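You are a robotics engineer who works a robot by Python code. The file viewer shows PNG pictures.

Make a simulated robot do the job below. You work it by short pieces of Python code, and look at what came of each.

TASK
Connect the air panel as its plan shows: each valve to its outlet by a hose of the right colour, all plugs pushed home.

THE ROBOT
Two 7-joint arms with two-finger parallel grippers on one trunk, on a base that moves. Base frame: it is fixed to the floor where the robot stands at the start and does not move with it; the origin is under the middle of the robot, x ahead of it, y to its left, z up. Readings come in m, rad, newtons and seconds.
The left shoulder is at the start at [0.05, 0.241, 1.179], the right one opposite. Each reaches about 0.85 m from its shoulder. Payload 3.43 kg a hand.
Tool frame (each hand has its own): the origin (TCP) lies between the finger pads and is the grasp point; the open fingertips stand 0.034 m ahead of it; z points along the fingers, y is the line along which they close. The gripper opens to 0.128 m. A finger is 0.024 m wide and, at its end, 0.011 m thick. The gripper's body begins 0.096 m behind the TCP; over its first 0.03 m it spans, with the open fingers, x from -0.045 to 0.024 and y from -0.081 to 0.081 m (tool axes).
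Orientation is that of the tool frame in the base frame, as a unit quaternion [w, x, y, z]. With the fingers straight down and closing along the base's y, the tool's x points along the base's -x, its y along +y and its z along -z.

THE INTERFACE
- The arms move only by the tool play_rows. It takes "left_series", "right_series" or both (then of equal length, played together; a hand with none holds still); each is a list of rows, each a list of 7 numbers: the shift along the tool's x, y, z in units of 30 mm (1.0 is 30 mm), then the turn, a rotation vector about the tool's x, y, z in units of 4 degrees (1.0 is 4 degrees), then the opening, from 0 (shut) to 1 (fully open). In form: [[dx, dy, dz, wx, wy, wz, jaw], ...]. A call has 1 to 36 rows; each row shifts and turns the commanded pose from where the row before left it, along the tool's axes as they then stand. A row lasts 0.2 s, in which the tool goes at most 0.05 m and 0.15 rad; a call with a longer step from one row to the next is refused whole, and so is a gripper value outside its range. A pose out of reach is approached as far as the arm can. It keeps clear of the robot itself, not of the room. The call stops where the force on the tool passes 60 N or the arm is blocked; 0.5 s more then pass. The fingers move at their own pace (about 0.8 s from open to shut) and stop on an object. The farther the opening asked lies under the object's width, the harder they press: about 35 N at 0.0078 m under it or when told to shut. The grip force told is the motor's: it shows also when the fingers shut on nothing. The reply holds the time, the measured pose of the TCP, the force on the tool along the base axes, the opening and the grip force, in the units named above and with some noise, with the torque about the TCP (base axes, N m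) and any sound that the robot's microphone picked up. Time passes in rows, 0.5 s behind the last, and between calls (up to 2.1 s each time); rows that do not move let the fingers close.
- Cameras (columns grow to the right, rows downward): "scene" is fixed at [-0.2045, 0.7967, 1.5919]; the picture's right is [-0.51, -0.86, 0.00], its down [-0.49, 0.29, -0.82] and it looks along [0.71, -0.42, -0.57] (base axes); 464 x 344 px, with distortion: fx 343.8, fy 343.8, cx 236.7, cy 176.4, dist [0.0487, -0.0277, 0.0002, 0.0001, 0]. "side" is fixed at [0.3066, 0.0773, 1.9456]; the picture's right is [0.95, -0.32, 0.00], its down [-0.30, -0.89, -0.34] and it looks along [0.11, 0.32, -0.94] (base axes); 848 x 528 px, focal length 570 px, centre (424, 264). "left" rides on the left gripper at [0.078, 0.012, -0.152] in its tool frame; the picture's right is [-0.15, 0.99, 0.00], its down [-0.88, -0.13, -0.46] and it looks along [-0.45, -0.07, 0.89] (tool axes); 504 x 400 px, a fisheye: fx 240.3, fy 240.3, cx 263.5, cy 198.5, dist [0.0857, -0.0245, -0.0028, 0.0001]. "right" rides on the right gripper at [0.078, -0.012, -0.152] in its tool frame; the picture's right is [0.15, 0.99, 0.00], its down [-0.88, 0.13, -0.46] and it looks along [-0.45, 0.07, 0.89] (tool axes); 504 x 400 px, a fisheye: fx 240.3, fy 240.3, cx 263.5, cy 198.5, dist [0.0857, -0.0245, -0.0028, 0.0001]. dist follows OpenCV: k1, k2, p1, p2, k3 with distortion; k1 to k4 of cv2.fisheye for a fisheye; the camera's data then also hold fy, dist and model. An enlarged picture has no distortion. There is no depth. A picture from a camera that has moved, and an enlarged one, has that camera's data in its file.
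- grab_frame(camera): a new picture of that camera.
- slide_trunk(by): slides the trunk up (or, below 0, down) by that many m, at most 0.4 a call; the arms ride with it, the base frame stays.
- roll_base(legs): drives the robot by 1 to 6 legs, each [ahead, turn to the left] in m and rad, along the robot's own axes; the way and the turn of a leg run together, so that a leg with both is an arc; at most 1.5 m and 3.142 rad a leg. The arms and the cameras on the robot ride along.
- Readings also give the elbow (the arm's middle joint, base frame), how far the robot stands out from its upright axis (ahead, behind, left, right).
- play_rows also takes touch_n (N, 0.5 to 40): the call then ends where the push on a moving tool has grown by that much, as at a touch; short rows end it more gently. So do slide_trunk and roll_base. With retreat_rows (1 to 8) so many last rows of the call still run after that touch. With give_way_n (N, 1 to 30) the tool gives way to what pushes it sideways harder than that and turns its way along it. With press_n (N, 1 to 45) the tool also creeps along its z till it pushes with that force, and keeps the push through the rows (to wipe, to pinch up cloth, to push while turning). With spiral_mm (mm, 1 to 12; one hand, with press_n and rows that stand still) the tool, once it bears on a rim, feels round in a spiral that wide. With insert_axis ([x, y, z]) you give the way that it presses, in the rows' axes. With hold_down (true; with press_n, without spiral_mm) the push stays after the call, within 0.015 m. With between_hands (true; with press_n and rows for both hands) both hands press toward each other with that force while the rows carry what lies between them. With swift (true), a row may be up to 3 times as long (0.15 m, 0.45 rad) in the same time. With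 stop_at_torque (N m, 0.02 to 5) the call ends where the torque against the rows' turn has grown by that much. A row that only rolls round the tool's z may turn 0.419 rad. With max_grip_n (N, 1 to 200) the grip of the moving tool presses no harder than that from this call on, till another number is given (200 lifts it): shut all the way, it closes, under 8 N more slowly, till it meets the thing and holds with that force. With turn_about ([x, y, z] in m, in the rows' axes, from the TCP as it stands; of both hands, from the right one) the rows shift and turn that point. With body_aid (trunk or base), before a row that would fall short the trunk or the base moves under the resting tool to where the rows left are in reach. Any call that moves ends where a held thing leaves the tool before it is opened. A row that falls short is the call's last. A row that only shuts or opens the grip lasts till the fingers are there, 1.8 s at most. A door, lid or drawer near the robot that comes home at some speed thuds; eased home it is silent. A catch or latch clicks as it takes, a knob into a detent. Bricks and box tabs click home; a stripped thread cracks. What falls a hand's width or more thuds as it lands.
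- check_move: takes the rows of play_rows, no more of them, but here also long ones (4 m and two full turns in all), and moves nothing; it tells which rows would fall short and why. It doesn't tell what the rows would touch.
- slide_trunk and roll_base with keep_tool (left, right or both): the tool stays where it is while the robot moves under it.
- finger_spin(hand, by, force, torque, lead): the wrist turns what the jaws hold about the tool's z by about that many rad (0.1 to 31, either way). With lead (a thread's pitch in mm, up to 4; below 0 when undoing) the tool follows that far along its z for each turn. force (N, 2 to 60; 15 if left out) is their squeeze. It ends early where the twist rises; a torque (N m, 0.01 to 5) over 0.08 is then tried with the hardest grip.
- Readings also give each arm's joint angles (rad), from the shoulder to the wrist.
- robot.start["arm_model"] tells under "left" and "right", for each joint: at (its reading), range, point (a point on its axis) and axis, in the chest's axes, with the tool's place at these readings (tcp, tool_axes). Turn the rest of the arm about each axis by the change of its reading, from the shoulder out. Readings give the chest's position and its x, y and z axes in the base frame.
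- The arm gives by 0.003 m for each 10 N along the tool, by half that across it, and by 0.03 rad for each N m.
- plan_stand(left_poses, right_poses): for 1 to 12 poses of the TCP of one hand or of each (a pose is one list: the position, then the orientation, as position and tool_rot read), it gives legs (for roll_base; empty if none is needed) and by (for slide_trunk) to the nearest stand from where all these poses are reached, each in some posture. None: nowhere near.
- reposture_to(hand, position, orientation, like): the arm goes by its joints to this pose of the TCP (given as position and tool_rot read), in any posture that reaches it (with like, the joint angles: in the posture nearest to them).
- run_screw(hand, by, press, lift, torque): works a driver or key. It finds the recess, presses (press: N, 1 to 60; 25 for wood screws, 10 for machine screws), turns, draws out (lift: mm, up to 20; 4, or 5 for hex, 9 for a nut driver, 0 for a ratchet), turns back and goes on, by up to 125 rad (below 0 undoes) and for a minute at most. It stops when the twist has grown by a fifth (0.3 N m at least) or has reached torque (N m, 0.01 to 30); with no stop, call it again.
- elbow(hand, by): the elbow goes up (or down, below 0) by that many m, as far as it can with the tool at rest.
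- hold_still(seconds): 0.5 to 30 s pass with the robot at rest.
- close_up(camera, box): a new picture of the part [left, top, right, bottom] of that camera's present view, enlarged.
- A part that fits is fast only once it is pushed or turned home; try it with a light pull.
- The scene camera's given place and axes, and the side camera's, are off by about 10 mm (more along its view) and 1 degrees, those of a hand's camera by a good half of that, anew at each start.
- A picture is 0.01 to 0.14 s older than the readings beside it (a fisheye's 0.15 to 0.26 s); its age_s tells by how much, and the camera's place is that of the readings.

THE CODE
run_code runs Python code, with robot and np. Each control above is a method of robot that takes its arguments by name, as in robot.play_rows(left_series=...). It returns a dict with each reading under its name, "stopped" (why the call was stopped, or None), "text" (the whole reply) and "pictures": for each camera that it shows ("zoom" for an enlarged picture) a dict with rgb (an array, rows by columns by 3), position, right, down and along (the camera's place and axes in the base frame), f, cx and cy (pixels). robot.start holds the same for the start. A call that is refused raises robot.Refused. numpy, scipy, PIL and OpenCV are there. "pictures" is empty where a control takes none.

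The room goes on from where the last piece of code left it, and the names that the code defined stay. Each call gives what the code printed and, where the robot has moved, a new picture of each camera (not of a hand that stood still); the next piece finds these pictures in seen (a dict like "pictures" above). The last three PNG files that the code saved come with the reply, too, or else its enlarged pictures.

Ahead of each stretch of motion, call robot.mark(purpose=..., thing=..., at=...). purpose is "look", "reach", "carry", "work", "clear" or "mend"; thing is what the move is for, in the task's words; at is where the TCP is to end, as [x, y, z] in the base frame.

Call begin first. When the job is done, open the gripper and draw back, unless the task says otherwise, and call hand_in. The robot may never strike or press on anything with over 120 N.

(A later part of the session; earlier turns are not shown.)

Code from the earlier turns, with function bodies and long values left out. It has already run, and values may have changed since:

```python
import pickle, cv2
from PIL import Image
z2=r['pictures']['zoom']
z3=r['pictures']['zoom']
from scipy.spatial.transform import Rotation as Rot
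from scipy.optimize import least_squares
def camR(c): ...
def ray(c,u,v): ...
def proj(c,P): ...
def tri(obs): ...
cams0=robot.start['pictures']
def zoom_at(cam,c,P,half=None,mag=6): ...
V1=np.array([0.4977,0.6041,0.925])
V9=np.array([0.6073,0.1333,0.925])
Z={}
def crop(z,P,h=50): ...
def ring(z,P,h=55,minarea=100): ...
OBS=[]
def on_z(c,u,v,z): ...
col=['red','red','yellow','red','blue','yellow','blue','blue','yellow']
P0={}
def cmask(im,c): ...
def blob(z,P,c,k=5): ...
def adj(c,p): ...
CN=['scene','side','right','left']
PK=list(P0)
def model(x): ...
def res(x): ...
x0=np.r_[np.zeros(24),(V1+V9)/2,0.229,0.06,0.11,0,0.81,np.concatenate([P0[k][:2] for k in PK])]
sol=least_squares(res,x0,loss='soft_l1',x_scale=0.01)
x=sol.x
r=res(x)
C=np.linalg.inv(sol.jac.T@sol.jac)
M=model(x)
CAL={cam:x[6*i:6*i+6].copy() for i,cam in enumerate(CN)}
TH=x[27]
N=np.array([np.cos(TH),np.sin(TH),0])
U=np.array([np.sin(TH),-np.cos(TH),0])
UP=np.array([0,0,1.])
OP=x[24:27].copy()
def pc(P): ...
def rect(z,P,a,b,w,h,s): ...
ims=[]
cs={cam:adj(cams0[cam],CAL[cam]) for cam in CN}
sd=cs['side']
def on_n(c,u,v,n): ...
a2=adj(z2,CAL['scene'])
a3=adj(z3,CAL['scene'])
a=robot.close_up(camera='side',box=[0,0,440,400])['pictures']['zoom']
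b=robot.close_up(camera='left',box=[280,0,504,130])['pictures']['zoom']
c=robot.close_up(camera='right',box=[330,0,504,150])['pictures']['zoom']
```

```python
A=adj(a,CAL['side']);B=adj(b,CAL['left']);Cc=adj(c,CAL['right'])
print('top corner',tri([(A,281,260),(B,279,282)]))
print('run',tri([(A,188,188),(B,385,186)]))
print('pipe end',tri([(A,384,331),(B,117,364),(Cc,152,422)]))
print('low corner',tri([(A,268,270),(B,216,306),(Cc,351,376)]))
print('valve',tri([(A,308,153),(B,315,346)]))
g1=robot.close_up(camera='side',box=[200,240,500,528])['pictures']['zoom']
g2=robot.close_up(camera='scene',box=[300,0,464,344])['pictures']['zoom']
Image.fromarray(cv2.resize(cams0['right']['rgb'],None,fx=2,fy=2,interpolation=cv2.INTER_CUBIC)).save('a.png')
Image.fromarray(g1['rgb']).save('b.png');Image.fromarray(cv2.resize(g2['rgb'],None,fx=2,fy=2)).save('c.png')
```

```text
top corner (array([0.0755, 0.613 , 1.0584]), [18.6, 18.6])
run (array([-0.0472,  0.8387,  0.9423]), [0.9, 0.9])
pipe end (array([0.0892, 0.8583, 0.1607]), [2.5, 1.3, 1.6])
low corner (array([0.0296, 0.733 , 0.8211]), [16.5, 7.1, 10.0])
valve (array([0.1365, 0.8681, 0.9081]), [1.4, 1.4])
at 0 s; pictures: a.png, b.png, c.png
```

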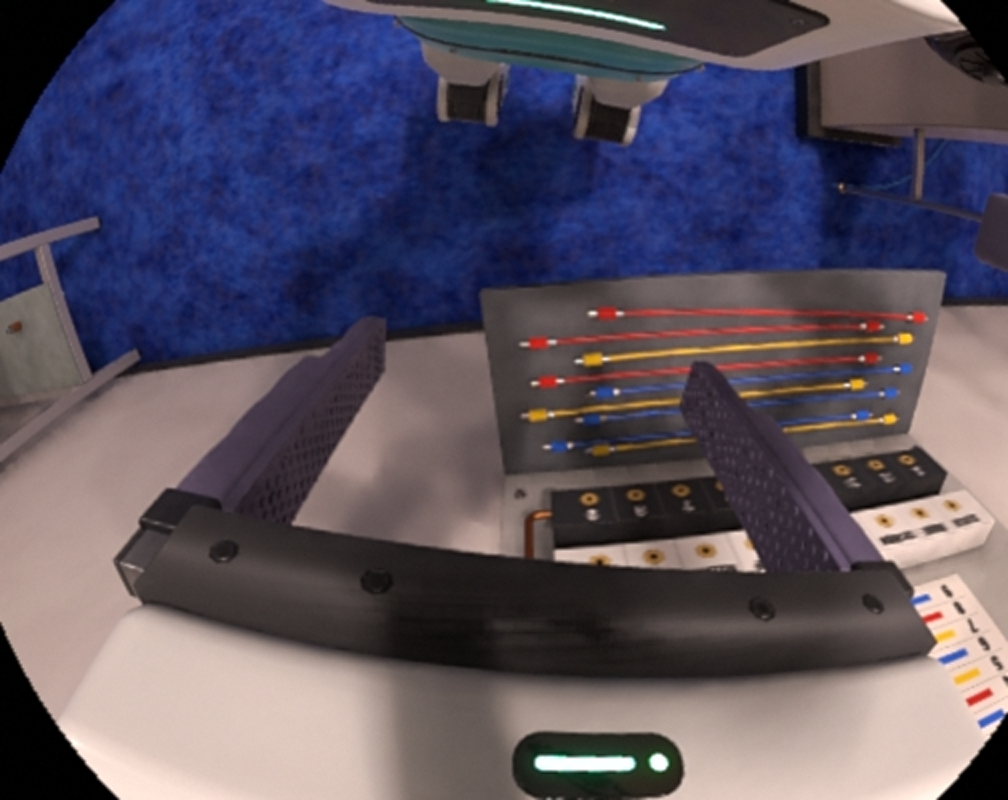

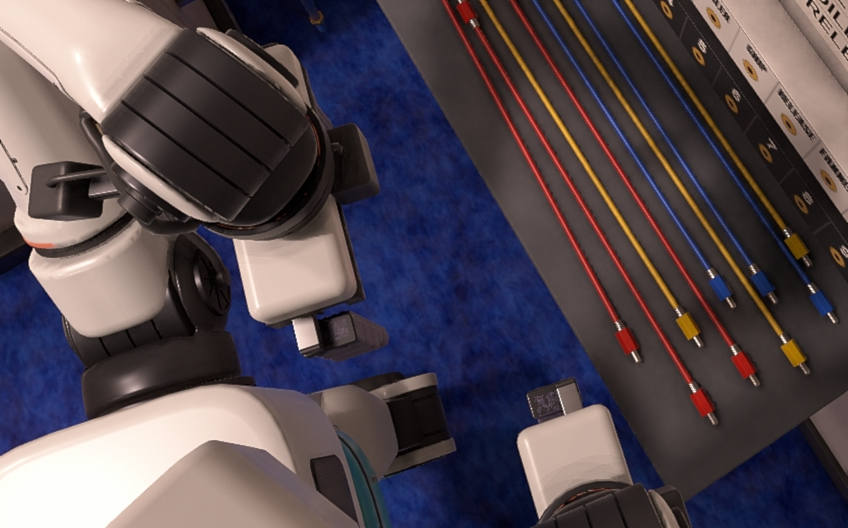

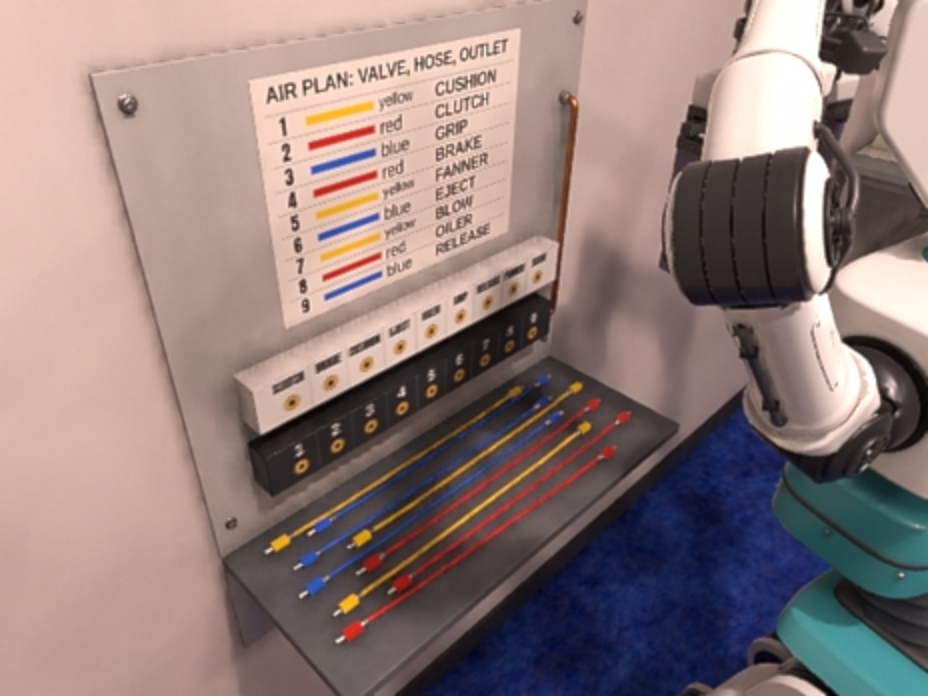

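```python
def q2R(q): return Rot.from_quat([q[1],q[2],q[3],q[0]]).as_matrix()
def R2q(R): q=Rot.from_matrix(R).as_quat(); return [q[3],q[0],q[1],q[2]]
st=robot.start
G1=adj(g1,CAL['side'])
pl=np.array(st['left_position']);Rl=q2R(st['left_tool_rot'])
for zt in (-0.096,-0.126,-0.16):
    print(zt,[(nm,Rl.T@(on_z(G1,*uv,pl[2]-zt)-pl)) for nm,uv in [('bodyL',(258,320)),('bodyR',(352,300)),('slider',(305,357)),('far',(275,45)),('box',(380,190)),('box2',(360,125))]])
f1=robot.close_up(camera='right',box=[130,145,215,230])['pictures']['zoom']
f2=robot.close_up(camera='right',box=[320,165,405,250])['pictures']['zoom']
f3=robot.close_up(camera='right',box=[400,60,504,150])['pictures']['zoom']
f4=robot.close_up(camera='left',box=[0,200,140,400])['pictures']['zoom']
def draw_finger(z,p,R,op):
    im=z['rgb'].copy()
    for s in (-1,1):
        pts=np.array([[xx,s*(op/2+yy),zz] for zz in (0.034,0.0) for xx,yy in [(-.012,0),(.012,0),(.012,.011),(-.012,.011)]])
        uv=proj(z,pts@R.T+p)
        for a_,b_ in [(0,1),(1,2),(2,3),(3,0),(0,4),(1,5),(2,6),(3,7)]:
            cv2.line(im,tuple(np.int32(uv[a_])),tuple(np.int32(uv[b_])),(0,255,0),1)
    return im
pr=np.array(st['right_position']);Rr=q2R(st['right_tool_rot'])
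top=np.hstack([draw_finger(adj(f,CAL['right']),pr,Rr,0.128) for f in (f1,f2)])
bot=np.hstack([draw_finger(adj(f3,CAL['right']),pl,Rl,0.128),draw_finger(adj(f4,CAL['left']),pr,Rr,0.128)])
Image.fromarray(np.clip(np.vstack([top,bot])*1.5,0,255).astype(np.uint8)).save('a.png')
```

```text
-0.096 [('bodyL', array([ 0.0298, -0.0559, -0.096 ])), ('bodyR', array([-0.0176, -0.061 , -0.096 ])), ('slider', array([ 0.0115, -0.0807, -0.096 ])), ('far', array([-0.011 ,  0.0849, -0.096 ])), ('box', array([-0.0454, -0.011 , -0.096 ])), ('box2', array([-0.0442,  0.0264, -0.096 ]))]
-0.126 [('bodyL', array([ 0.0225, -0.0608, -0.126 ])), ('bodyR', array([-0.0223, -0.0656, -0.126 ])), ('slider', array([ 0.0051, -0.0842, -0.126 ])), ('far', array([-0.0161,  0.0722, -0.126 ])), ('box', array([-0.0486, -0.0183, -0.126 ])), ('box2', array([-0.0475,  0.017 , -0.126 ]))]
-0.16 [('bodyL', array([ 0.0141, -0.0663, -0.16  ])), ('bodyR', array([-0.0277, -0.0708, -0.16  ])), ('slider', array([-0.002 , -0.0881, -0.16  ])), ('far', array([-0.0219,  0.0579, -0.16  ])), ('box', array([-0.0522, -0.0266, -0.16  ])), ('box2', array([-0.0511,  0.0063, -0.16  ]))]
at 0 s; pictures: a.png
```

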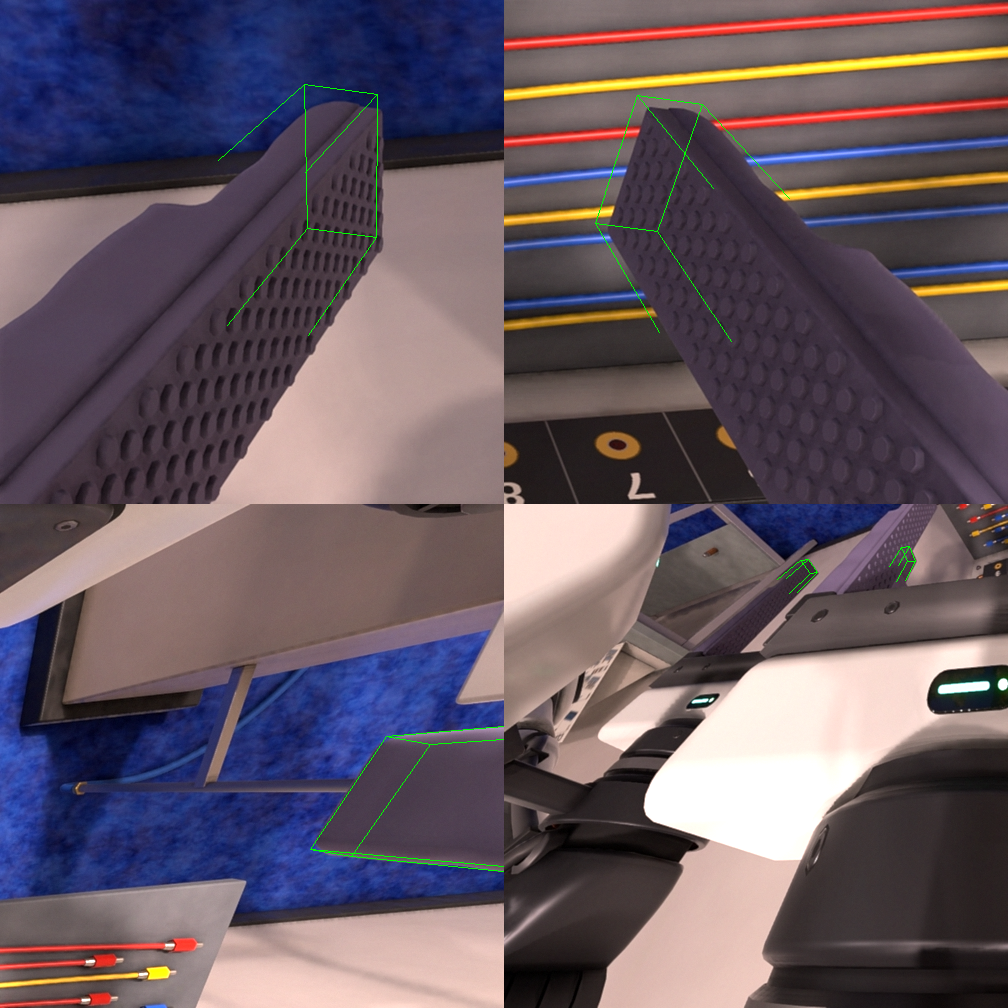

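```python
AM=robot.start['arm_model']
def fk(h,q,full=False):
    m=AM[h];R=np.eye(3);t=np.zeros(3);pts=[];axs=[]
    for i in range(7):
        a=np.array(m['axis'][i]);a=a/np.linalg.norm(a);p=np.array(m['point'][i])
        pts.append(R@p+t);axs.append(R@a)
        Ri=Rot.from_rotvec(a*(q[i]-m['at'][i])).as_matrix()
        t=R@(p-Ri@p)+t;R=R@Ri
    P=R@np.array(m['tcp'])+t;Rt=R@np.array(m['tool_axes']).T
    return (P,Rt,np.array(pts),np.array(axs)) if full else (P,Rt)
LIM={h:np.array(AM[h]['range']) for h in AM}
def ik(h,P,R,q0,it=60,w=0.3):
    q=np.array(q0,float);lo,hi=LIM[h].T;mid=(lo+hi)/2;rg=(hi-lo)/2
    for k in range(it):
        p,r,pts,axs=fk(h,q,True)
        e=np.r_[P-p,0.3*Rot.from_matrix(R@r.T).as_rotvec()]
        J=np.vstack([np.cross(axs,p-pts).T,0.3*axs.T])
        Jp=J.T@np.linalg.inv(J@J.T+1e-4*np.eye(6))
        g=-((q-mid)/rg)**5*(w if k<it-8 else 0)
        dq=Jp@e+(np.eye(7)-Jp@J)@g
        dq*=min(1,0.3/(np.abs(dq).max()+1e-9))
        q=np.clip(q+dq,lo,hi)
    p,r=fk(h,q)
    return q,np.linalg.norm(P-p)+0.3*np.linalg.norm(Rot.from_matrix(R@r.T).as_rotvec()),np.min(np.minimum(q-lo,hi-q))
def toolR(a,up,th):
    # a: plug axis (toward tip); up: side from which the hand comes; th: lean back over the hose
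    a=a/np.linalg.norm(a);up=up-a*(up@a);up/=np.linalg.norm(up)
    z=a*np.sin(th)-up*np.cos(th);xx=-a*np.cos(th)-up*np.sin(th)
    return np.c_[xx,np.cross(z,xx),z]
for h in AM:
    print(h,fk(h,AM[h]['at'])[0], fk(h,np.zeros(7),True))
# panel-aligned frame: X ahead(n), Y left(-u)
def poses(h,th=np.radians(22)):
    s=1 if h=='left' else -1; L=[]
    for i in range(9):
        c=pc(M[('L' if h=='left' else 'R')+str(i)]); ph=np.radians({6:12,7:30,8:33}.get(i,0))
        R=toolR(np.array([0,s,0.]),np.array([-np.sin(ph),0,np.cos(ph)]),th)
        L.append(('pick%d'%i,np.array([c[1],-c[0],0.8085])-R[:,2]*0.032,R))
    S={'left':['V1','V3','V5','V7','O1','O2','O4','O5','O7'],'right':['V2','V4','V6','V8','V9','O3','O6','O8','O9']}[h]
    for k in S:
        c=pc(M[k]); ps=np.radians(20*s if k[0]=='V' else 0)
        R=toolR(np.array([1.,0,0]),np.array([0,np.sin(ps),np.cos(ps)]),th)
        L.append((k,np.array([-0.012,-c[0],M[k][2]])-R[:,2]*0.032,R))
    return L
rng=np.random.default_rng(0)
def best_ik(h,P,R,n=12):
    out=[]
    for k in range(n):
        q0=LIM[h][:,0]+rng.random(7)*(LIM[h][:,1]-LIM[h][:,0])
        q,e,mg=ik(h,P,R,q0,it=80)
        if e<1e-3: out.append((round(mg,2),q))
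    return sorted(out,key=lambda t:-t[0])
for h in AM:
    ch=np.array([-0.62,0,1.18])
    for nm,P,R in [poses(h)[j] for j in (4,9,13)]:
        print(h,nm)
        for mg,q in best_ik(h,P-ch,R)[:5]: print('   ',mg,np.round(q,2),fk(h,q,True)[2][3])
```

```text
left [0.206  0.225  0.1286] (array([ 0.0502,  0.2409, -0.846 ]), array([[-1.    ,  0.    ,  0.0001],
       [ 0.    ,  1.    , -0.0002],
       [-0.0001, -0.0002, -1.    ]]), array([[ 0.05  ,  0.1767,  0.    ],
       [ 0.05  ,  0.2411,  0.    ],
       [ 0.05  ,  0.2411, -0.093 ],
       [ 0.0701,  0.2411, -0.31  ],
       [ 0.0501,  0.241 , -0.406 ],
       [ 0.0501,  0.241 , -0.61  ],
       [ 0.0501,  0.241 , -0.665 ]]), array([[ 0.    , -1.    ,  0.    ],
       [ 1.    ,  0.    ,  0.0001],
       [-0.    ,  0.    ,  1.    ],
       [ 0.0001, -1.    ,  0.0001],
       [-0.0002,  0.0001,  1.    ],
       [ 0.0001, -1.    ,  0.0002],
       [-0.0001,  0.0002,  1.    ]]))
right [0.3047 0.0124 0.0766] (array([ 0.05  , -0.2411, -0.8461]), array([[-1.    , -0.0002,  0.0001],
       [-0.0002,  1.    ,  0.0001],
       [-0.0001,  0.0001, -1.    ]]), array([[ 0.05  , -0.1768,  0.    ],
       [ 0.05  , -0.2412,  0.    ],
       [ 0.05  , -0.2412, -0.093 ],
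       [ 0.07  , -0.2412, -0.31  ],
       [ 0.05  , -0.2412, -0.4061],
       [ 0.05  , -0.2411, -0.6101],
       [ 0.05  , -0.2411, -0.6651]]), array([[ 0.    , -1.    ,  0.    ],
       [-1.    ,  0.    , -0.    ],
       [ 0.    ,  0.0001, -1.    ],
       [ 0.    , -1.    , -0.    ],
       [ 0.0001,  0.0001, -1.    ],
       [ 0.0001, -1.    , -0.0001],
       [ 0.0001,  0.0001, -1.    ]]))
left pick4
    0.48 [ 1.5   0.56 -1.86  1.38 -1.82  1.52 -0.7 ] [ 0.3211  0.3908 -0.0244]
    0.48 [ 1.5   0.56 -1.87  1.38 -1.82  1.52 -0.7 ] [ 0.3212  0.3908 -0.0243]
    0.04 [ 0.68 -0.36  0.33  1.38  2.24  1.82 -1.94] [ 0.2487  0.137  -0.2149]
    0.04 [ 0.68 -0.36  0.33  1.38  2.24  1.82 -1.94] [ 0.2487  0.137  -0.2149]
left V1
    0.74 [ 1.14  0.87 -1.01  1.54  1.35 -1.27  0.63] [ 0.2483  0.4666 -0.0798]
    0.52 [ 1.43  0.93 -1.44  1.54 -1.6   1.07 -2.49] [ 0.2489  0.4784 -0.0255]
    0.51 [ 1.4   0.93 -1.4   1.54 -1.61  1.09 -2.49] [ 0.2487  0.478  -0.0301]
    0.51 [ 1.38  0.93 -1.36  1.54 -1.63  1.11 -2.49] [ 0.2486  0.4775 -0.0349]
    0.08 [-1.07  2.37  0.73  1.54  2.12 -0.63  0.5 ] [0.2608 0.4475 0.0974]
left O1
    0.06 [-0.93  2.51  0.92  1.52  1.83 -1.1   0.76] [0.2648 0.4121 0.1454]
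    0.06 [-0.93  2.51  0.92  1.52  1.83 -1.1   0.76] [0.2648 0.4121 0.1454]
right pick4
    0.46 [ 1.52  0.33 -1.9   1.29 -1.74  1.55 -0.57] [ 0.3487 -0.3235 -0.0225]
    0.34 [ 1.4   0.36 -1.7   1.29  1.24 -1.66  2.54] [ 0.3425 -0.3306 -0.0544]
    0.34 [ 1.39  0.36 -1.69  1.29  1.24 -1.67  2.54] [ 0.3424 -0.3306 -0.055 ]
    0.33 [ 1.38  0.36 -1.68  1.29  1.23 -1.67  2.54] [ 0.3419 -0.3309 -0.0572]
right V2
    0.2 [ 1.44 -0.2  -1.43  0.88  1.17 -1.15  1.18] [ 0.3476 -0.159  -0.0347]
    0.2 [ 1.55 -0.2  -1.64  0.88 -1.76  1.04 -1.92] [ 0.3498 -0.1601 -0.0063]
    0.2 [ 1.43 -0.21 -1.4   0.88  1.14 -1.16  1.17] [ 0.347  -0.1585 -0.0382]
    0.2 [ 1.45 -0.2  -1.43  0.88  1.17 -1.15  1.18] [ 0.3476 -0.1591 -0.0344]
    0.2 [ 1.55 -0.2  -1.64  0.88 -1.76  1.04 -1.93] [ 0.3498 -0.1601 -0.0064]
right V9
    0.86 [ 1.31  0.92 -1.26  1.54  1.47 -1.15  0.65] [ 0.2482 -0.4757 -0.0471]
    0.76 [ 1.17  0.88 -1.05  1.54  1.37 -1.25  0.63] [ 0.2481 -0.4688 -0.0739]
    0.76 [ 1.17  0.88 -1.05  1.54  1.38 -1.25  0.63] [ 0.2481 -0.4688 -0.0738]
    0.72 [ 1.12  0.86 -0.98  1.54  1.34 -1.29  0.63] [ 0.2483 -0.4653 -0.0835]
    0.52 [ 1.42  0.93 -1.43  1.54 -1.6   1.08 -2.49] [ 0.2487 -0.4784 -0.0274]
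at 0 s; pictures: none, as the robot has not moved
```

```python
QP={'left':np.array([1.5,0.56,-1.86,1.38,-1.82,1.52,-0.7]),'right':np.array([1.52,0.33,-1.9,1.29,-1.74,1.55,-0.57])}
QI=np.array([1.5,0.5,-1.5,1.4,-1.6,1.1,-2.2])
for th in (22,30):
  for bn,bu,cz in [(-0.6,0,1.22),(-0.56,0,1.22),(-0.56,0.06,1.22),(-0.52,0.0,1.22),(-0.56,0,1.18)]:
    ch=np.array([bn,-bu,cz]);print('th',th,bn,bu,cz)
    for h in AM:
        o=[]
        for nm,P,R in poses(h,np.radians(th)):
            q,e,mg=ik(h,P-ch,R,QP[h] if nm[0]=='p' else QI)
            o.append('%s:%.2f%s'%(nm[-2:],mg,'' if e<1e-3 else '!'))
        print('  ',h[0],' '.join(o))
```

```text
th 22 -0.6 0 1.22
   l k0:0.47 k1:0.48 k2:0.49 k3:0.49 k4:0.52 k5:0.50 k6:0.61 k7:0.51 k8:0.39 V1:0.55 V3:0.86 V5:0.81 V7:0.44 O1:0.65 O2:0.65 O4:0.65 O5:0.55 O7:0.14
   r k0:0.47 k1:0.47 k2:0.48 k3:0.50 k4:0.50 k5:0.54 k6:0.59 k7:0.47 k8:0.49 V2:0.24 V4:0.63 V6:0.91 V8:0.74 V9:0.55 O3:0.14 O6:0.65 O8:0.65 O9:0.65
th 22 -0.56 0 1.22
   l k0:0.44 k1:0.46 k2:0.47 k3:0.48 k4:0.50 k5:0.49 k6:0.57 k7:0.47 k8:0.34 V1:0.64 V3:0.69 V5:0.81 V7:0.49 O1:0.62 O2:0.62 O4:0.64 O5:0.60 O7:0.20
   r k0:0.46 k1:0.45 k2:0.47 k3:0.48 k4:0.49 k5:0.51 k6:0.55 k7:0.41 k8:0.45 V2:0.29 V4:0.68 V6:0.73 V8:0.68 V9:0.64 O3:0.20 O6:0.64 O8:0.62 O9:0.62
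th 22 -0.56 0.06 1.22
   l k0:0.46 k1:0.45 k2:0.47 k3:0.48 k4:0.52 k5:0.50 k6:0.60 k7:0.39 k8:0.28 V1:0.43 V3:0.68 V5:0.73 V7:0.68 O1:0.62 O2:0.62 O4:0.63 O5:0.64 O7:0.41
   r k0:0.47 k1:0.46 k2:0.47 k3:0.48 k4:0.48 k5:0.50 k6:0.54 k7:0.50 k8:0.51 V2:0.07 V4:0.49 V6:0.81 V8:0.68 V9:0.68 O3:0.00! O6:0.60 O8:0.63 O9:0.62
th 22 -0.52 0.0 1.22
   l k0:0.41 k1:0.45 k2:0.44 k3:0.47 k4:0.47 k5:0.48 k6:0.53 k7:0.44 k8:0.28 V1:0.55 V3:0.52 V5:0.65 V7:0.52 O1:0.51 O2:0.53 O4:0.62 O5:0.63 O7:0.24
   r k0:0.43 k1:0.42 k2:0.46 k3:0.46 k4:0.48 k5:0.49 k6:0.52 k7:0.37 k8:0.42 V2:0.32 V4:0.71 V6:0.56 V8:0.52 V9:0.55 O3:0.24 O6:0.62 O8:0.53 O9:0.51
th 22 -0.56 0 1.18
   l k0:0.40 k1:0.44 k2:0.43 k3:0.45 k4:0.45 k5:0.46 k6:0.52 k7:0.54 k8:0.40 V1:0.65 V3:0.67 V5:0.79 V7:0.50 O1:0.56 O2:0.57 O4:0.60 O5:0.59 O7:0.19
   r k0:0.44 k1:0.41 k2:0.44 k3:0.44 k4:0.45 k5:0.47 k6:0.51 k7:0.48 k8:0.52 V2:0.30 V4:0.69 V6:0.71 V8:0.66 V9:0.65 O3:0.19 O6:0.60 O8:0.57 O9:0.56
th 30 -0.6 0 1.22
   l k0:0.41 k1:0.41 k2:0.42 k3:0.42 k4:0.45 k5:0.42 k6:0.53 k7:0.52 k8:0.44 V1:0.73 V3:0.73 V5:0.72 V7:0.46 O1:0.70 O2:0.71 O4:0.70 O5:0.59 O7:0.20
   r k0:0.41 k1:0.41 k2:0.42 k3:0.44 k4:0.42 k5:0.47 k6:0.50 k7:0.51 k8:0.51 V2:0.26 V4:0.65 V6:0.73 V8:0.72 V9:0.73 O3:0.20 O6:0.70 O8:0.71 O9:0.70
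th 30 -0.56 0 1.22
   l k0:0.38 k1:0.40 k2:0.40 k3:0.41 k4:0.43 k5:0.42 k6:0.49 k7:0.48 k8:0.41 V1:0.58 V3:0.56 V5:0.64 V7:0.49 O1:0.53 O2:0.55 O4:0.67 O5:0.62 O7:0.23
   r k0:0.40 k1:0.39 k2:0.41 k3:0.42 k4:0.41 k5:0.45 k6:0.47 k7:0.48 k8:0.47 V2:0.29 V4:0.66 V6:0.61 V8:0.55 V9:0.58 O3:0.23 O6:0.67 O8:0.55 O9:0.53
th 30 -0.56 0.06 1.22
   l k0:0.38 k1:0.39 k2:0.41 k3:0.42 k4:0.45 k5:0.43 k6:0.52 k7:0.45 k8:0.32 V1:0.57 V3:0.55 V5:0.61 V7:0.66 O1:0.55 O2:0.53 O4:0.61 O5:0.67 O7:0.43
   r k0:0.40 k1:0.40 k2:0.40 k3:0.41 k4:0.39 k5:0.43 k6:0.45 k7:0.48 k8:0.47 V2:0.08 V4:0.49 V6:0.64 V8:0.56 V9:0.55 O3:0.02 O6:0.62 O8:0.61 O9:0.55
th 30 -0.52 0.0 1.22
   l k0:0.36 k1:0.40 k2:0.38 k3:0.41 k4:0.41 k5:0.41 k6:0.45 k7:0.44 k8:0.38 V1:0.43 V3:0.40 V5:0.54 V7:0.50 O1:0.37 O2:0.39 O4:0.56 O5:0.63 O7:0.25
   r k0:0.40 k1:0.36 k2:0.40 k3:0.40 k4:0.41 k5:0.43 k6:0.44 k7:0.46 k8:0.43 V2:0.30 V4:0.59 V6:0.45 V8:0.40 V9:0.43 O3:0.25 O6:0.56 O8:0.39 O9:0.37
th 30 -0.56 0 1.18
   l k0:0.35 k1:0.39 k2:0.37 k3:0.39 k4:0.40 k5:0.39 k6:0.45 k7:0.48 k8:0.47 V1:0.56 V3:0.53 V5:0.67 V7:0.50 O1:0.56 O2:0.58 O4:0.64 O5:0.62 O7:0.23
   r k0:0.40 k1:0.36 k2:0.39 k3:0.39 k4:0.39 k5:0.41 k6:0.44 k7:0.51 k8:0.48 V2:0.30 V4:0.69 V6:0.58 V8:0.53 V9:0.56 O3:0.23 O6:0.64 O8:0.58 O9:0.56
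at 0 s; pictures: none, as the robot has not moved
```

```python
ch=np.array([-0.57,0,1.22]);TH_G=np.radians(22)
q0=np.array(robot.start['left_joint angles'])
for back,upz in [(0.0,0.10),(0.05,0.15),(0.1,0.2),(0.15,0.25)]:
    nm,P,R=poses('left',TH_G)[4]
    P=P+[-back,0,upz]
    q1,e,mg=ik('left',P-ch,R,QP['left'])
    print(back,upz,np.round(q1,2),e,mg)
    p0=fk('left',q0)[0];p1=fk('left',q1)[0]
    for t in np.linspace(0,1,7):
        p,r,pts,_=fk('left',q0+(q1-q0)*t,True)
        d=np.linalg.norm(np.cross(p-p0,(p1-p0)/np.linalg.norm(p1-p0)))
        print('   ',p,'dev %.2f'%d,'elb',pts[3],'wr',pts[5])
print(on_z(sd,40,430,0),on_z(sd,80,375,0),on_z(sd,0,520,0),on_z(sd,125,385,0),on_z(sd,368,490,0.1))
```

```text
0.0 0.1 [ 1.68  0.69 -1.92  1.69 -1.73  1.61 -0.57] 1.109252491604579e-16 0.4001114464379054
    [0.2058 0.2251 0.1285] dev 0.00 elb [0.0373 0.4399 0.2385] wr [0.2053 0.2249 0.3645]
    [0.2583 0.335  0.1022] dev 0.11 elb [0.007  0.5025 0.1623] wr [0.2287 0.3884 0.3302]
    [0.3057 0.4044 0.0162] dev 0.16 elb [0.0202 0.5412 0.0749] wr [0.2729 0.4957 0.2313]
    [ 0.3587  0.3986 -0.0947] dev 0.14 elb [0.0752 0.5508 0.0022] wr [0.3501 0.5058 0.1153]
    [ 0.4036  0.3397 -0.1914] dev 0.07 elb [ 0.156   0.5311 -0.0346] wr [0.4301 0.4243 0.0273]
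    [ 0.4355  0.2865 -0.2583] dev 0.02 elb [ 0.2387  0.4865 -0.0267] wr [ 0.4744  0.3    -0.0259]
    [ 0.4786  0.2853 -0.2818] dev 0.00 elb [0.3003 0.4241 0.0205] wr [ 0.4786  0.1969 -0.063 ]
0.05 0.15 [ 1.85  0.78 -1.96  1.93 -1.62  1.67 -0.47] 5.15014434405789e-16 0.3358420015060912
    [0.2058 0.2251 0.1285] dev 0.00 elb [0.0373 0.4399 0.2385] wr [0.2053 0.2249 0.3645]
    [0.246  0.3298 0.0986] dev 0.10 elb [0.001  0.5    0.1646] wr [0.2205 0.3763 0.3286]
    [0.2834 0.3894 0.019 ] dev 0.14 elb [0.0104 0.5387 0.08  ] wr [0.2573 0.4726 0.2383]
    [ 0.3291  0.3791 -0.0761] dev 0.12 elb [0.0633 0.5513 0.0119] wr [0.3261 0.4778 0.1382]
    [ 0.369   0.3237 -0.1552] dev 0.05 elb [ 0.1422  0.5373 -0.0176] wr [0.396  0.3999 0.0665]
    [ 0.396   0.2777 -0.2102] dev 0.02 elb [ 0.2213  0.5003 -0.0004] wr [0.4306 0.2859 0.0231]
    [ 0.4286  0.2853 -0.2318] dev 0.00 elb [0.2762 0.4465 0.0565] wr [ 0.4286  0.1969 -0.013 ]
0.1 0.2 [ 2.03  0.85 -1.98  2.12 -1.48  1.74 -0.39] 4.44950265886976e-16 0.2719813955795847
    [0.2058 0.2251 0.1285] dev 0.00 elb [0.0373 0.4399 0.2385] wr [0.2053 0.2249 0.3645]
    [0.2336 0.3245 0.0972] dev 0.09 elb [-0.0052  0.498   0.1658] wr [0.2108 0.3665 0.3283]
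    [0.2617 0.3755 0.0241] dev 0.13 elb [0.0009 0.5366 0.0825] wr [0.2396 0.4541 0.2456]
    [ 0.3004  0.3612 -0.057 ] dev 0.10 elb [0.0526 0.5512 0.0183] wr [0.3001 0.4554 0.1594]
    [ 0.3341  0.3092 -0.1207] dev 0.04 elb [ 0.1298  0.5414 -0.0039] wr [0.3602 0.3805 0.1027]
    [ 0.3554  0.2704 -0.1646] dev 0.02 elb [0.2038 0.5101 0.0231] wr [0.3857 0.2753 0.0694]
    [ 0.3786  0.2853 -0.1818] dev 0.00 elb [0.2485 0.4627 0.0896] wr [0.3786 0.1969 0.037 ]
0.15 0.25 [ 2.22  0.91 -1.96  2.27 -1.3   1.81 -0.32] 4.240964135816947e-16 0.19900055665555083
    [0.2058 0.2251 0.1285] dev 0.00 elb [0.0373 0.4399 0.2385] wr [0.2053 0.2249 0.3645]
    [0.2207 0.3187 0.0982] dev 0.08 elb [-0.0115  0.4963  0.1662] wr [0.1996 0.3584 0.3299]
    [0.2395 0.3621 0.0325] dev 0.11 elb [-0.0083  0.5347  0.0832] wr [0.2194 0.4392 0.2547]
    [ 0.2709  0.3454 -0.0356] dev 0.08 elb [0.0426 0.5509 0.0221] wr [0.2715 0.4385 0.1813]
    [ 0.2981  0.2977 -0.0858] dev 0.02 elb [0.1181 0.5442 0.007 ] wr [0.3224 0.3672 0.1385]
    [ 0.3135  0.2659 -0.1197] dev 0.02 elb [0.1858 0.5171 0.0433] wr [0.3399 0.2691 0.1148]
    [ 0.3286  0.2853 -0.1318] dev 0.00 elb [0.2178 0.4747 0.1176] wr [0.3286 0.1969 0.087 ]
[-0.8659  0.5685 -0.    ] [-0.7194  0.7097 -0.    ] [-1.0111  0.3306  0.    ] [-0.5788  0.6291  0.    ] [0.1205 0.062  0.1   ]
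at 0 s; pictures: none, as the robot has not moved
```

```python
B=OP+N*(-0.57);x0_,y0_,h0=robot.start['robot x, y, heading']
dx,dy=B[0]-x0_,B[1]-y0_;a1=np.arctan2(dy,dx)
legs=[[0,float(a1-h0)],[float(np.hypot(dx,dy)),0],[0,float(TH-a1)]];print(legs)
robot.mark(purpose='reach',thing='blue hose',at=[float(v) for v in M['L4']])
r=robot.roll_base(legs=legs);print(r['text'])
r=robot.slide_trunk(by=0.04);print(r['text']);LAST=r
```

```text
[[0, 1.5959572353361582], [0.23073438167203364, 0], [0, -1.3624635554471634]]
time: 8.9
left_position: [0.1603, 0.4869, 1.3074]
left_tool_rot: [0.001, -0.089, 0.996, 0.0]
left_contact_force: [-0.2, 0.5, -0.3]
left_torque: [0.02, 0.0, -0.01]
left_opening: 0.128
left_grip_force: 0.0
left_joint angles: [0.103, 2.398, 0.908, 1.859, -0.367, 1.941, -2.21]
left_elbow: [-0.0434, 0.6666, 1.419]
right_position: [0.2948, 0.2936, 1.2561]
right_tool_rot: [0.0, -0.089, 0.996, 0.001]
right_contact_force: [-0.9, -0.7, -0.3]
right_torque: [0.02, 0.01, -0.02]
right_opening: 0.128
right_grip_force: 0.1
right_joint angles: [2.173, 0.117, -1.206, 1.487, -0.953, 1.983, -1.522]
right_elbow: [0.3392, 0.0278, 1.3613]
trunk travel left (down, up): [-0.35, 0.051]
robot x, y, heading: [-0.0033, 0.2317, 0.177]
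stands out: [0.369, 0.28, 0.512, 0.322]
chest position: [-0.0013, 0.2286, 1.1786]
chest axes: [[0.9842, 0.1769, -0.0001], [-0.1769, 0.9842, 0.0002], [0.0001, -0.0002, 1.0]]
time: 9.9
left_position: [0.161, 0.4878, 1.347]
left_tool_rot: [0.0, -0.09, 0.996, 0.0]
left_contact_force: [-0.6, 0.0, -0.4]
left_torque: [-0.02, 0.03, 0.0]
left_opening: 0.128
left_grip_force: 0.0
left_joint angles: [0.105, 2.396, 0.906, 1.861, -0.367, 1.941, -2.211]
left_elbow: [-0.0438, 0.6671, 1.4558]
right_position: [0.2945, 0.2943, 1.2955]
right_tool_rot: [0.0, -0.089, 0.996, 0.0]
right_contact_force: [0.5, -0.6, 0.3]
right_torque: [0.01, 0.0, 0.01]
right_opening: 0.128
right_grip_force: 0.1
right_joint angles: [2.171, 0.117, -1.206, 1.489, -0.953, 1.983, -1.522]
right_elbow: [0.3418, 0.0278, 1.3998]
trunk travel left (down, up): [-0.39, 0.011]
robot x, y, heading: [-0.0032, 0.2317, 0.177]
stands out: [0.37, 0.28, 0.513, 0.322]
chest position: [-0.0016, 0.2283, 1.2181]
chest axes: [[0.9841, 0.1779, -0.0001], [-0.1779, 0.9841, -0.0001], [0.0001, 0.0001, 1.0]]
at 10 s; pictures: scene, right, left, side
```

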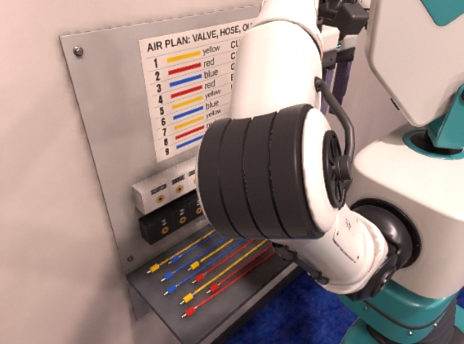

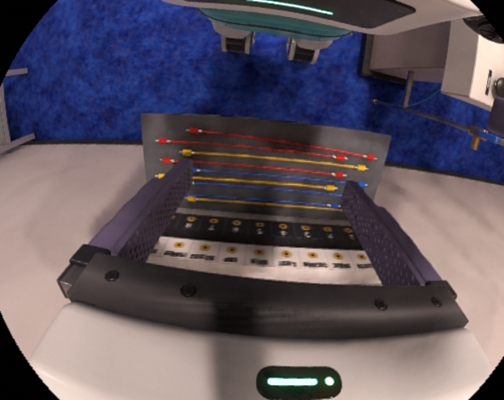

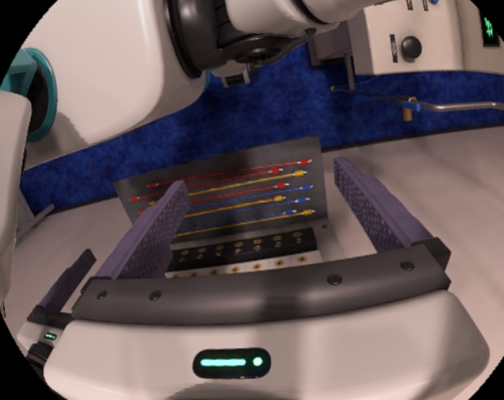

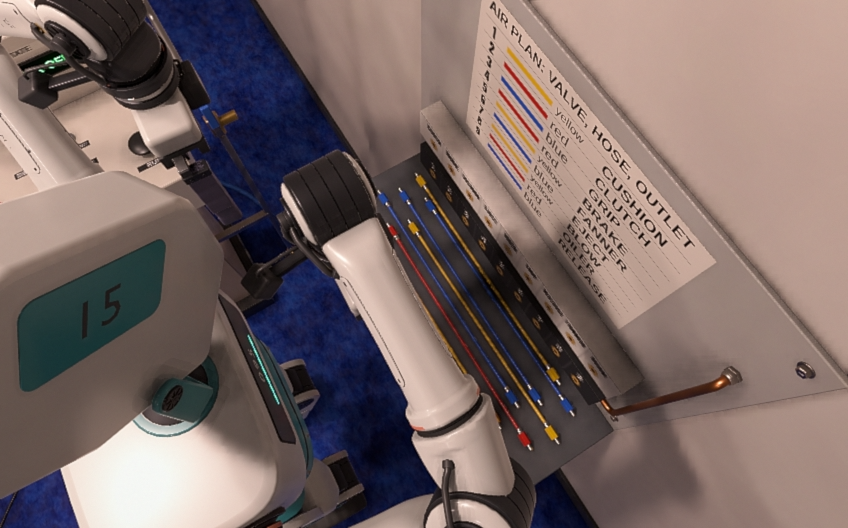

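```python
def cam_now(cam):
    return robot.grab_frame(camera=cam)['pictures'][cam]
def zoom_pt(cam,c,P,mag=6):
    uv=proj(adj(c,CAL[cam]),P)[0]; H,W=c['rgb'].shape[:2]
    if not(5<uv[0]<W-5 and 5<uv[1]<H-5) or (P-c['position'])@c['along']<0.03: return None
    hw,hh=W/mag/2,H/mag/2
    l=min(max(uv[0]-hw,0),W-2*hw); t=min(max(uv[1]-hh,0),H-2*hh)
    try: return robot.close_up(camera=cam,box=[int(l),int(t),int(l+2*hw),int(t+2*hh)])['pictures']['zoom']
    except robot.Refused as e: return None
def ring2(z,cam,P,search=0.008):
    # rectify on the face plane, fit the outer edge of the brass ring; returns pixel of centre
    za=adj(z,CAL[cam]);s=0.00015;w=0.0225
    im=rect(za,P,U,UP,w,w,s)
    f=cv2.GaussianBlur(im,(0,0),1.5).astype(float)
    hsv=cv2.cvtColor(f.astype(np.uint8),cv2.COLOR_RGB2HSV)
    m=((hsv[...,0]>=9)&(hsv[...,0]<=22)&(hsv[...,1]>120)&(hsv[...,1]<215)&(hsv[...,2]>45)).astype(np.float32)
    n=m.shape[0];yy,xx=np.mgrid[-90:91,-90:91];rr=np.hypot(xx,yy)*s
    T=np.where((rr>0.0048)&(rr<0.0100),1.,np.where((rr>0.0110)&(rr<0.0135)|(rr<0.0035),-1.,0)).astype(np.float32)
    sc=cv2.filter2D(m,-1,T,borderType=cv2.BORDER_CONSTANT)/(T>0).sum()
    gy,gx=np.mgrid[:n,:n];sc[np.hypot(gx-n/2,gy-n/2)*s>search]=-1
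    cy,cx=np.unravel_index(sc.argmax(),sc.shape)
    if sc.max()<0.55: return None
    g=(f[...,0]-f[...,2]).astype(np.float32)
    c=np.array([cx,cy],float)
    for it in range(2):
        an=np.linspace(0,2*np.pi,72,endpoint=False);rs=np.arange(0.008,0.0132,s/2)/s
        X=(c[0]+np.cos(an)[:,None]*rs).astype(np.float32);Y=(c[1]+np.sin(an)[:,None]*rs).astype(np.float32)
        pr=cv2.remap(g,X,Y,cv2.INTER_LINEAR);mm=cv2.remap(m,X,Y,cv2.INTER_LINEAR)
        d=-np.gradient(cv2.GaussianBlur(pr,(9,1),0),axis=1);j=d.argmax(1)
        ok=(mm[:,:10].mean(1)>0.8)&(mm[:,-6:].mean(1)<0.2)
        pts=np.c_[c[0]+np.cos(an)*rs[j],c[1]+np.sin(an)*rs[j]][ok]
        if len(pts)<45: return None
        so=least_squares(lambda p:np.hypot(*(pts-p[:2]).T)-p[2],[*c,70],loss='cauchy',f_scale=1.0)
        c=so.x[:2]
    inl=(np.abs(so.fun)<2.0).sum()
    if inl<42: return None
    Q=P+U*(-w+c[0]*s)+UP*(w-c[1]*s)
    return proj(za,Q)[0],Q-P,so.x[2]*s,inl
def strip(z): return {k:v for k,v in z.items() if k!='rgb'}
SOCK=[k for k in M if k[0] in 'VO']
OB=[]  # station, cam, key, camdata, uv, sigma
for cam,k,z,uv in OBS:
    if k[0] in 'VO':
        o=ring2(z,cam,M[k])
        if o is None: print('miss',cam,k); continue
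        OB.append((0,cam,k,strip(z),o[0],0.5))
    else: OB.append((0,cam,k,strip(z),np.array(uv),1.2))
ST=0
def look_sockets(cam,keys,st,mag=6,verbose=True):
    c=cam_now(cam);out={}
    for k in keys:
        z=zoom_pt(cam,c,M[k],mag)
        if z is None: continue
        o=ring2(z,cam,M[k])
        if o is None: continue
        OB.append((st,cam,k,strip(z),o[0],0.5));out[k]=o
    if verbose: print(cam,' '.join('%s(%.1f,%.1f,r%.1f)'%(k,o[1]@U*1e3,o[1][2]*1e3,o[2]*1e3) for k,o in out.items()))
    return out
ST=1
for cam in ('right','left'): look_sockets(cam,SOCK,ST)
def look_plugs(cam,keys,st,mag=6):
    c=cam_now(cam);ims=[];out={}
    for k in keys:
        z=zoom_pt(cam,c,M[k],mag)
        if z is None: continue
        za=adj(z,CAL[cam])
        try: cen,a,d=blob(za,M[k],col[int(k[1])])
        except Exception: continue
        out[k]=(z,cen,a,d);ims.append(crop(za,M[k],60))
    return out,ims
LP={};rows=[]
for cam in ('right','left'):
    LP[cam],ims=look_plugs(cam,PK,ST)
    print(cam,[(k,v[2],round(v[3],1)) for k,v in LP[cam].items()])
    ims+= [np.zeros((120,120,3),np.uint8)]*(18-len(ims))
    rows+=[np.hstack(ims[:9]),np.hstack(ims[9:])]
Image.fromarray(np.vstack(rows)).save('a.png')
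```

```text
miss right V1
right V1(0.4,2.0,r10.7) O1(0.3,0.9,r10.3) V2(0.1,1.7,r10.6) O2(-0.1,0.9,r10.3) V3(-0.2,1.7,r10.6) O3(-0.3,0.9,r10.3) V4(-0.8,1.8,r10.7) O4(-0.6,0.7,r10.3) V5(-0.9,1.7,r10.6) O5(-0.9,0.8,r10.3) V6(-1.5,1.7,r10.6) O6(-1.1,0.7,r10.3) V7(-1.9,1.5,r10.6) O7(-1.6,0.6,r10.3) V8(-2.0,1.4,r10.6) O8(-1.9,0.6,r10.3)
left V1(0.3,1.0,r10.6) O1(0.3,0.4,r10.3) V2(-0.0,1.2,r10.7) O2(0.2,0.4,r10.3) V3(-0.3,1.2,r10.6) O3(0.1,0.4,r10.4) V4(-0.7,1.4,r10.6) O4(-0.4,0.7,r10.3) V5(-0.9,1.6,r10.7) O5(-0.3,0.4,r10.3) V6(-1.3,1.4,r10.6) V7(-1.9,1.7,r10.7)
right [('L0', np.int32(1280), np.float64(4.0)), ('R0', np.int32(1742), np.float64(5.8)), ('L1', np.int32(1518), np.float64(3.9)), ('R1', np.int32(1355), np.float64(6.3)), ('L2', np.int32(1292), np.float64(3.0)), ('R2', np.int32(1432), np.float64(4.2)), ('L3', np.int32(1340), np.float64(3.1)), ('R3', np.int32(1291), np.float64(5.2)), ('L4', np.int32(947), np.float64(3.1)), ('R4', np.int32(592), np.float64(16.2)), ('L5', np.int32(1360), np.float64(2.9)), ('R5', np.int32(656), np.float64(4.2)), ('L6', np.int32(161), np.float64(78.8)), ('R6', np.int32(586), np.float64(83.0)), ('L7', np.int32(1125), np.float64(3.3)), ('R7', np.int32(1445), np.float64(161.9)), ('L8', np.int32(576), np.float64(111.9)), ('R8', np.int32(1321), np.float64(3.4))]
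left [('L0', np.int32(1371), np.float64(2.3)), ('R0', np.int32(933), np.float64(2.5)), ('L1', np.int32(1393), np.float64(2.5)), ('R1', np.int32(742), np.float64(2.4)), ('L2', np.int32(1350), np.float64(2.1)), ('R2', np.int32(768), np.float64(1.3)), ('L3', np.int32(1255), np.float64(2.5)), ('R3', np.int32(386), np.float64(4.1)), ('L4', np.int32(1136), np.float64(2.0)), ('R4', np.int32(1325), np.float64(171.9)), ('L5', np.int32(1241), np.float64(2.3)), ('R5', np.int32(680), np.float64(124.3)), ('L6', np.int32(1095), np.float64(2.4)), ('R6', np.int32(1291), np.float64(155.6)), ('L7', np.int32(1046), np.float64(2.4)), ('R7', np.int32(905), np.float64(174.1)), ('L8', np.int32(1147), np.float64(1.9)), ('R8', np.int32(159), np.float64(113.5))]
at 10 s; pictures: a.png
```

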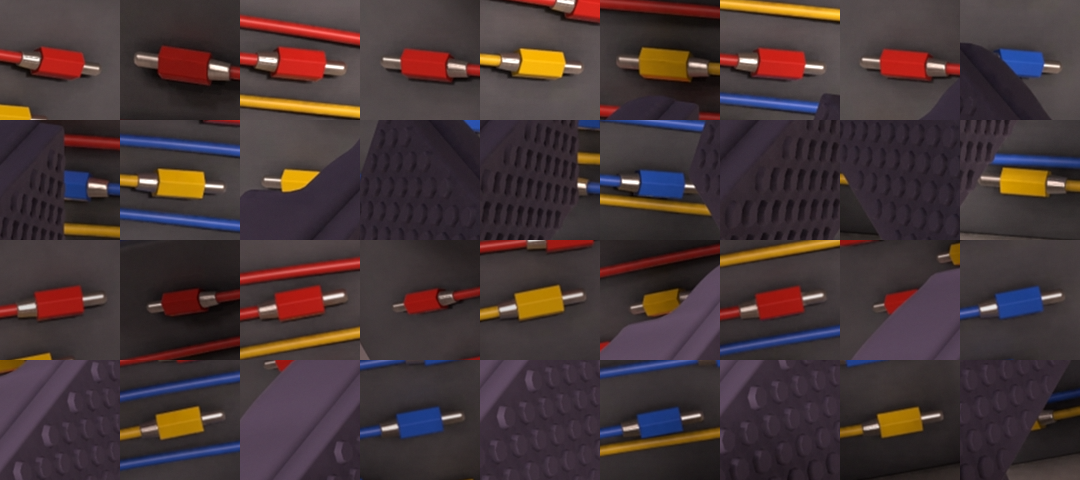

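```python
for cam,ks in {'right':['L0','R0','L1','R1','L2','R2','L3','R3','L5','L7','R8'],'left':['L0','R0','L1','R1','L2','L3','L4','L5','L6','L7','L8']}.items():
    for k in ks: OB.append((1,cam,k,strip(LP[cam][k][0]),LP[cam][k][1],1.2))
X=x.copy(); EXTRA=[]
def bundle(verbose=True):
    global X,CAL,M,OP,TH,N,U,NUI
    sts=sorted({(o[0],o[1]) for o in OB if o[1] in('left','right')})
    n0=len(X)
    groups={}
    for o in OB: groups.setdefault((o[0],o[1]),[]).append(o)
    pre={}
    for g,os_ in groups.items():
        pre[g]=(np.array([camR(o[3]) for o in os_]),np.array([o[3]['position'] for o in os_]),np.array([[(o[4][0]-o[3]['cx'])/o[3]['f'],(o[4][1]-o[3]['cy'])/o[3]['f']] for o in os_]),np.array([o[3]['f']/o[5] for o in os_]),[o[2] for o in os_])
    def rs(y,split=False):
        Mm=model(y[:n0]);r=[];d={}
        for g,(Rs,Ps,xy,w,ks) in pre.items():
            i=CN.index(g[1]);p=y[6*i:6*i+6].copy()
            if g in sts: j=n0+6*sts.index(g);p=p+y[j:j+6]
            q=np.einsum('nij,nj->ni',Rs,np.array([Mm[k] for k in ks])-Ps)-p[:3]
            q=q@Rot.from_rotvec(p[3:]).as_matrix().T
            e=((q[:,:2]/q[:,2:]-xy)*w[:,None]).ravel();r.append(e);d[g]=e
        if split: return d
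        for i in range(4):
            s=1 if i<2 else 0.55
            r+=[y[6*i:6*i+3]/(s*np.array([.006,.006,.012])),y[6*i+3:6*i+6]/(s*0.010)]
        r.append((y[n0:].reshape(-1,6)/np.array([.0006]*3+[.0015]*3)).ravel())
        r.append([(y[28]-0.06)/0.0003,(y[29]-0.11)/0.0005,y[30]/0.0003])
        for f in EXTRA: r.append(np.atleast_1d(f(y)))
        return np.concatenate(r)
    so=least_squares(rs,np.r_[X,np.zeros(6*len(sts))],loss='soft_l1',f_scale=2,x_scale=0.01)
    y=so.x;X=y[:n0];CAL={cam:X[6*i:6*i+6].copy() for i,cam in enumerate(CN)};M=model(X)
    NUI={g:y[n0+6*j:n0+6*j+6] for j,g in enumerate(sts)}
    OP=X[24:27].copy();TH=X[27];N=np.array([np.cos(TH),np.sin(TH),0]);U=np.array([np.sin(TH),-np.cos(TH),0])
    if verbose:
        sg=np.sqrt(np.diag(np.linalg.inv(so.jac.T@so.jac)))
        print(X[:24].reshape(4,6));print('panel',X[24:32],'\nsigma',sg[24:32]);print('cam sig',sg[12:24])
        print({g:round(float(np.sqrt(np.mean(e**2))),2) for g,e in rs(y,True).items()})
        print('nui max',np.abs(y[n0:].reshape(-1,6)).max(0))
bundle()
for i in range(9): print(i,col[i],pc(M['L%d'%i]),pc(M['R%d'%i]))
```

```text
[[ 0.003  -0.0025  0.0076  0.0065 -0.0034  0.0082]
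 [-0.0014 -0.0044  0.0025  0.0074  0.0042  0.0105]
 [-0.0032 -0.0016  0.0006 -0.001   0.0042 -0.0019]
 [ 0.0063 -0.0013 -0.0042  0.001   0.0051 -0.0069]]
panel [0.5492 0.366  0.9235 0.234  0.0601 0.11   0.0003 0.8087] 
sigma [0.0031 0.0031 0.004  0.0027 0.0001 0.0003 0.0002 0.0041]
cam sig [0.0026 0.0022 0.0038 0.0021 0.0017 0.0025 0.0026 0.0022 0.0038 0.0022 0.0019 0.0026]
{(0, 'scene'): 0.43, (0, 'side'): 0.49, (0, 'right'): 0.39, (0, 'left'): 0.34, (1, 'right'): 0.37, (1, 'left'): 0.34}
nui max [0.0004 0.0001 0.0007 0.0007 0.0004 0.0006]
0 red [-0.3023 -0.1779 -0.1149] [ 0.1979 -0.2062 -0.1149]
1 red [-0.2111 -0.1663 -0.1149] [ 0.29   -0.1733 -0.1149]
2 yellow [-0.282  -0.1436 -0.1149] [ 0.219  -0.1436 -0.1149]
3 red [-0.2196 -0.1142 -0.1149] [ 0.2815 -0.1156 -0.1149]
4 blue [-0.2972 -0.0912 -0.1149] [ 0.204  -0.0924 -0.1149]
5 yellow [-0.202  -0.0709 -0.1149] [ 0.2991 -0.0648 -0.1149]
6 blue [-0.2775 -0.0493 -0.1149] [ 0.2237 -0.0508 -0.1149]
7 blue [-0.2283 -0.0126 -0.1149] [ 0.2729 -0.0094 -0.1149]
8 yellow [-0.2904  0.0014 -0.1149] [ 0.2105  0.0029 -0.1149]
at 10 s; pictures: none, as the robot has not moved
```

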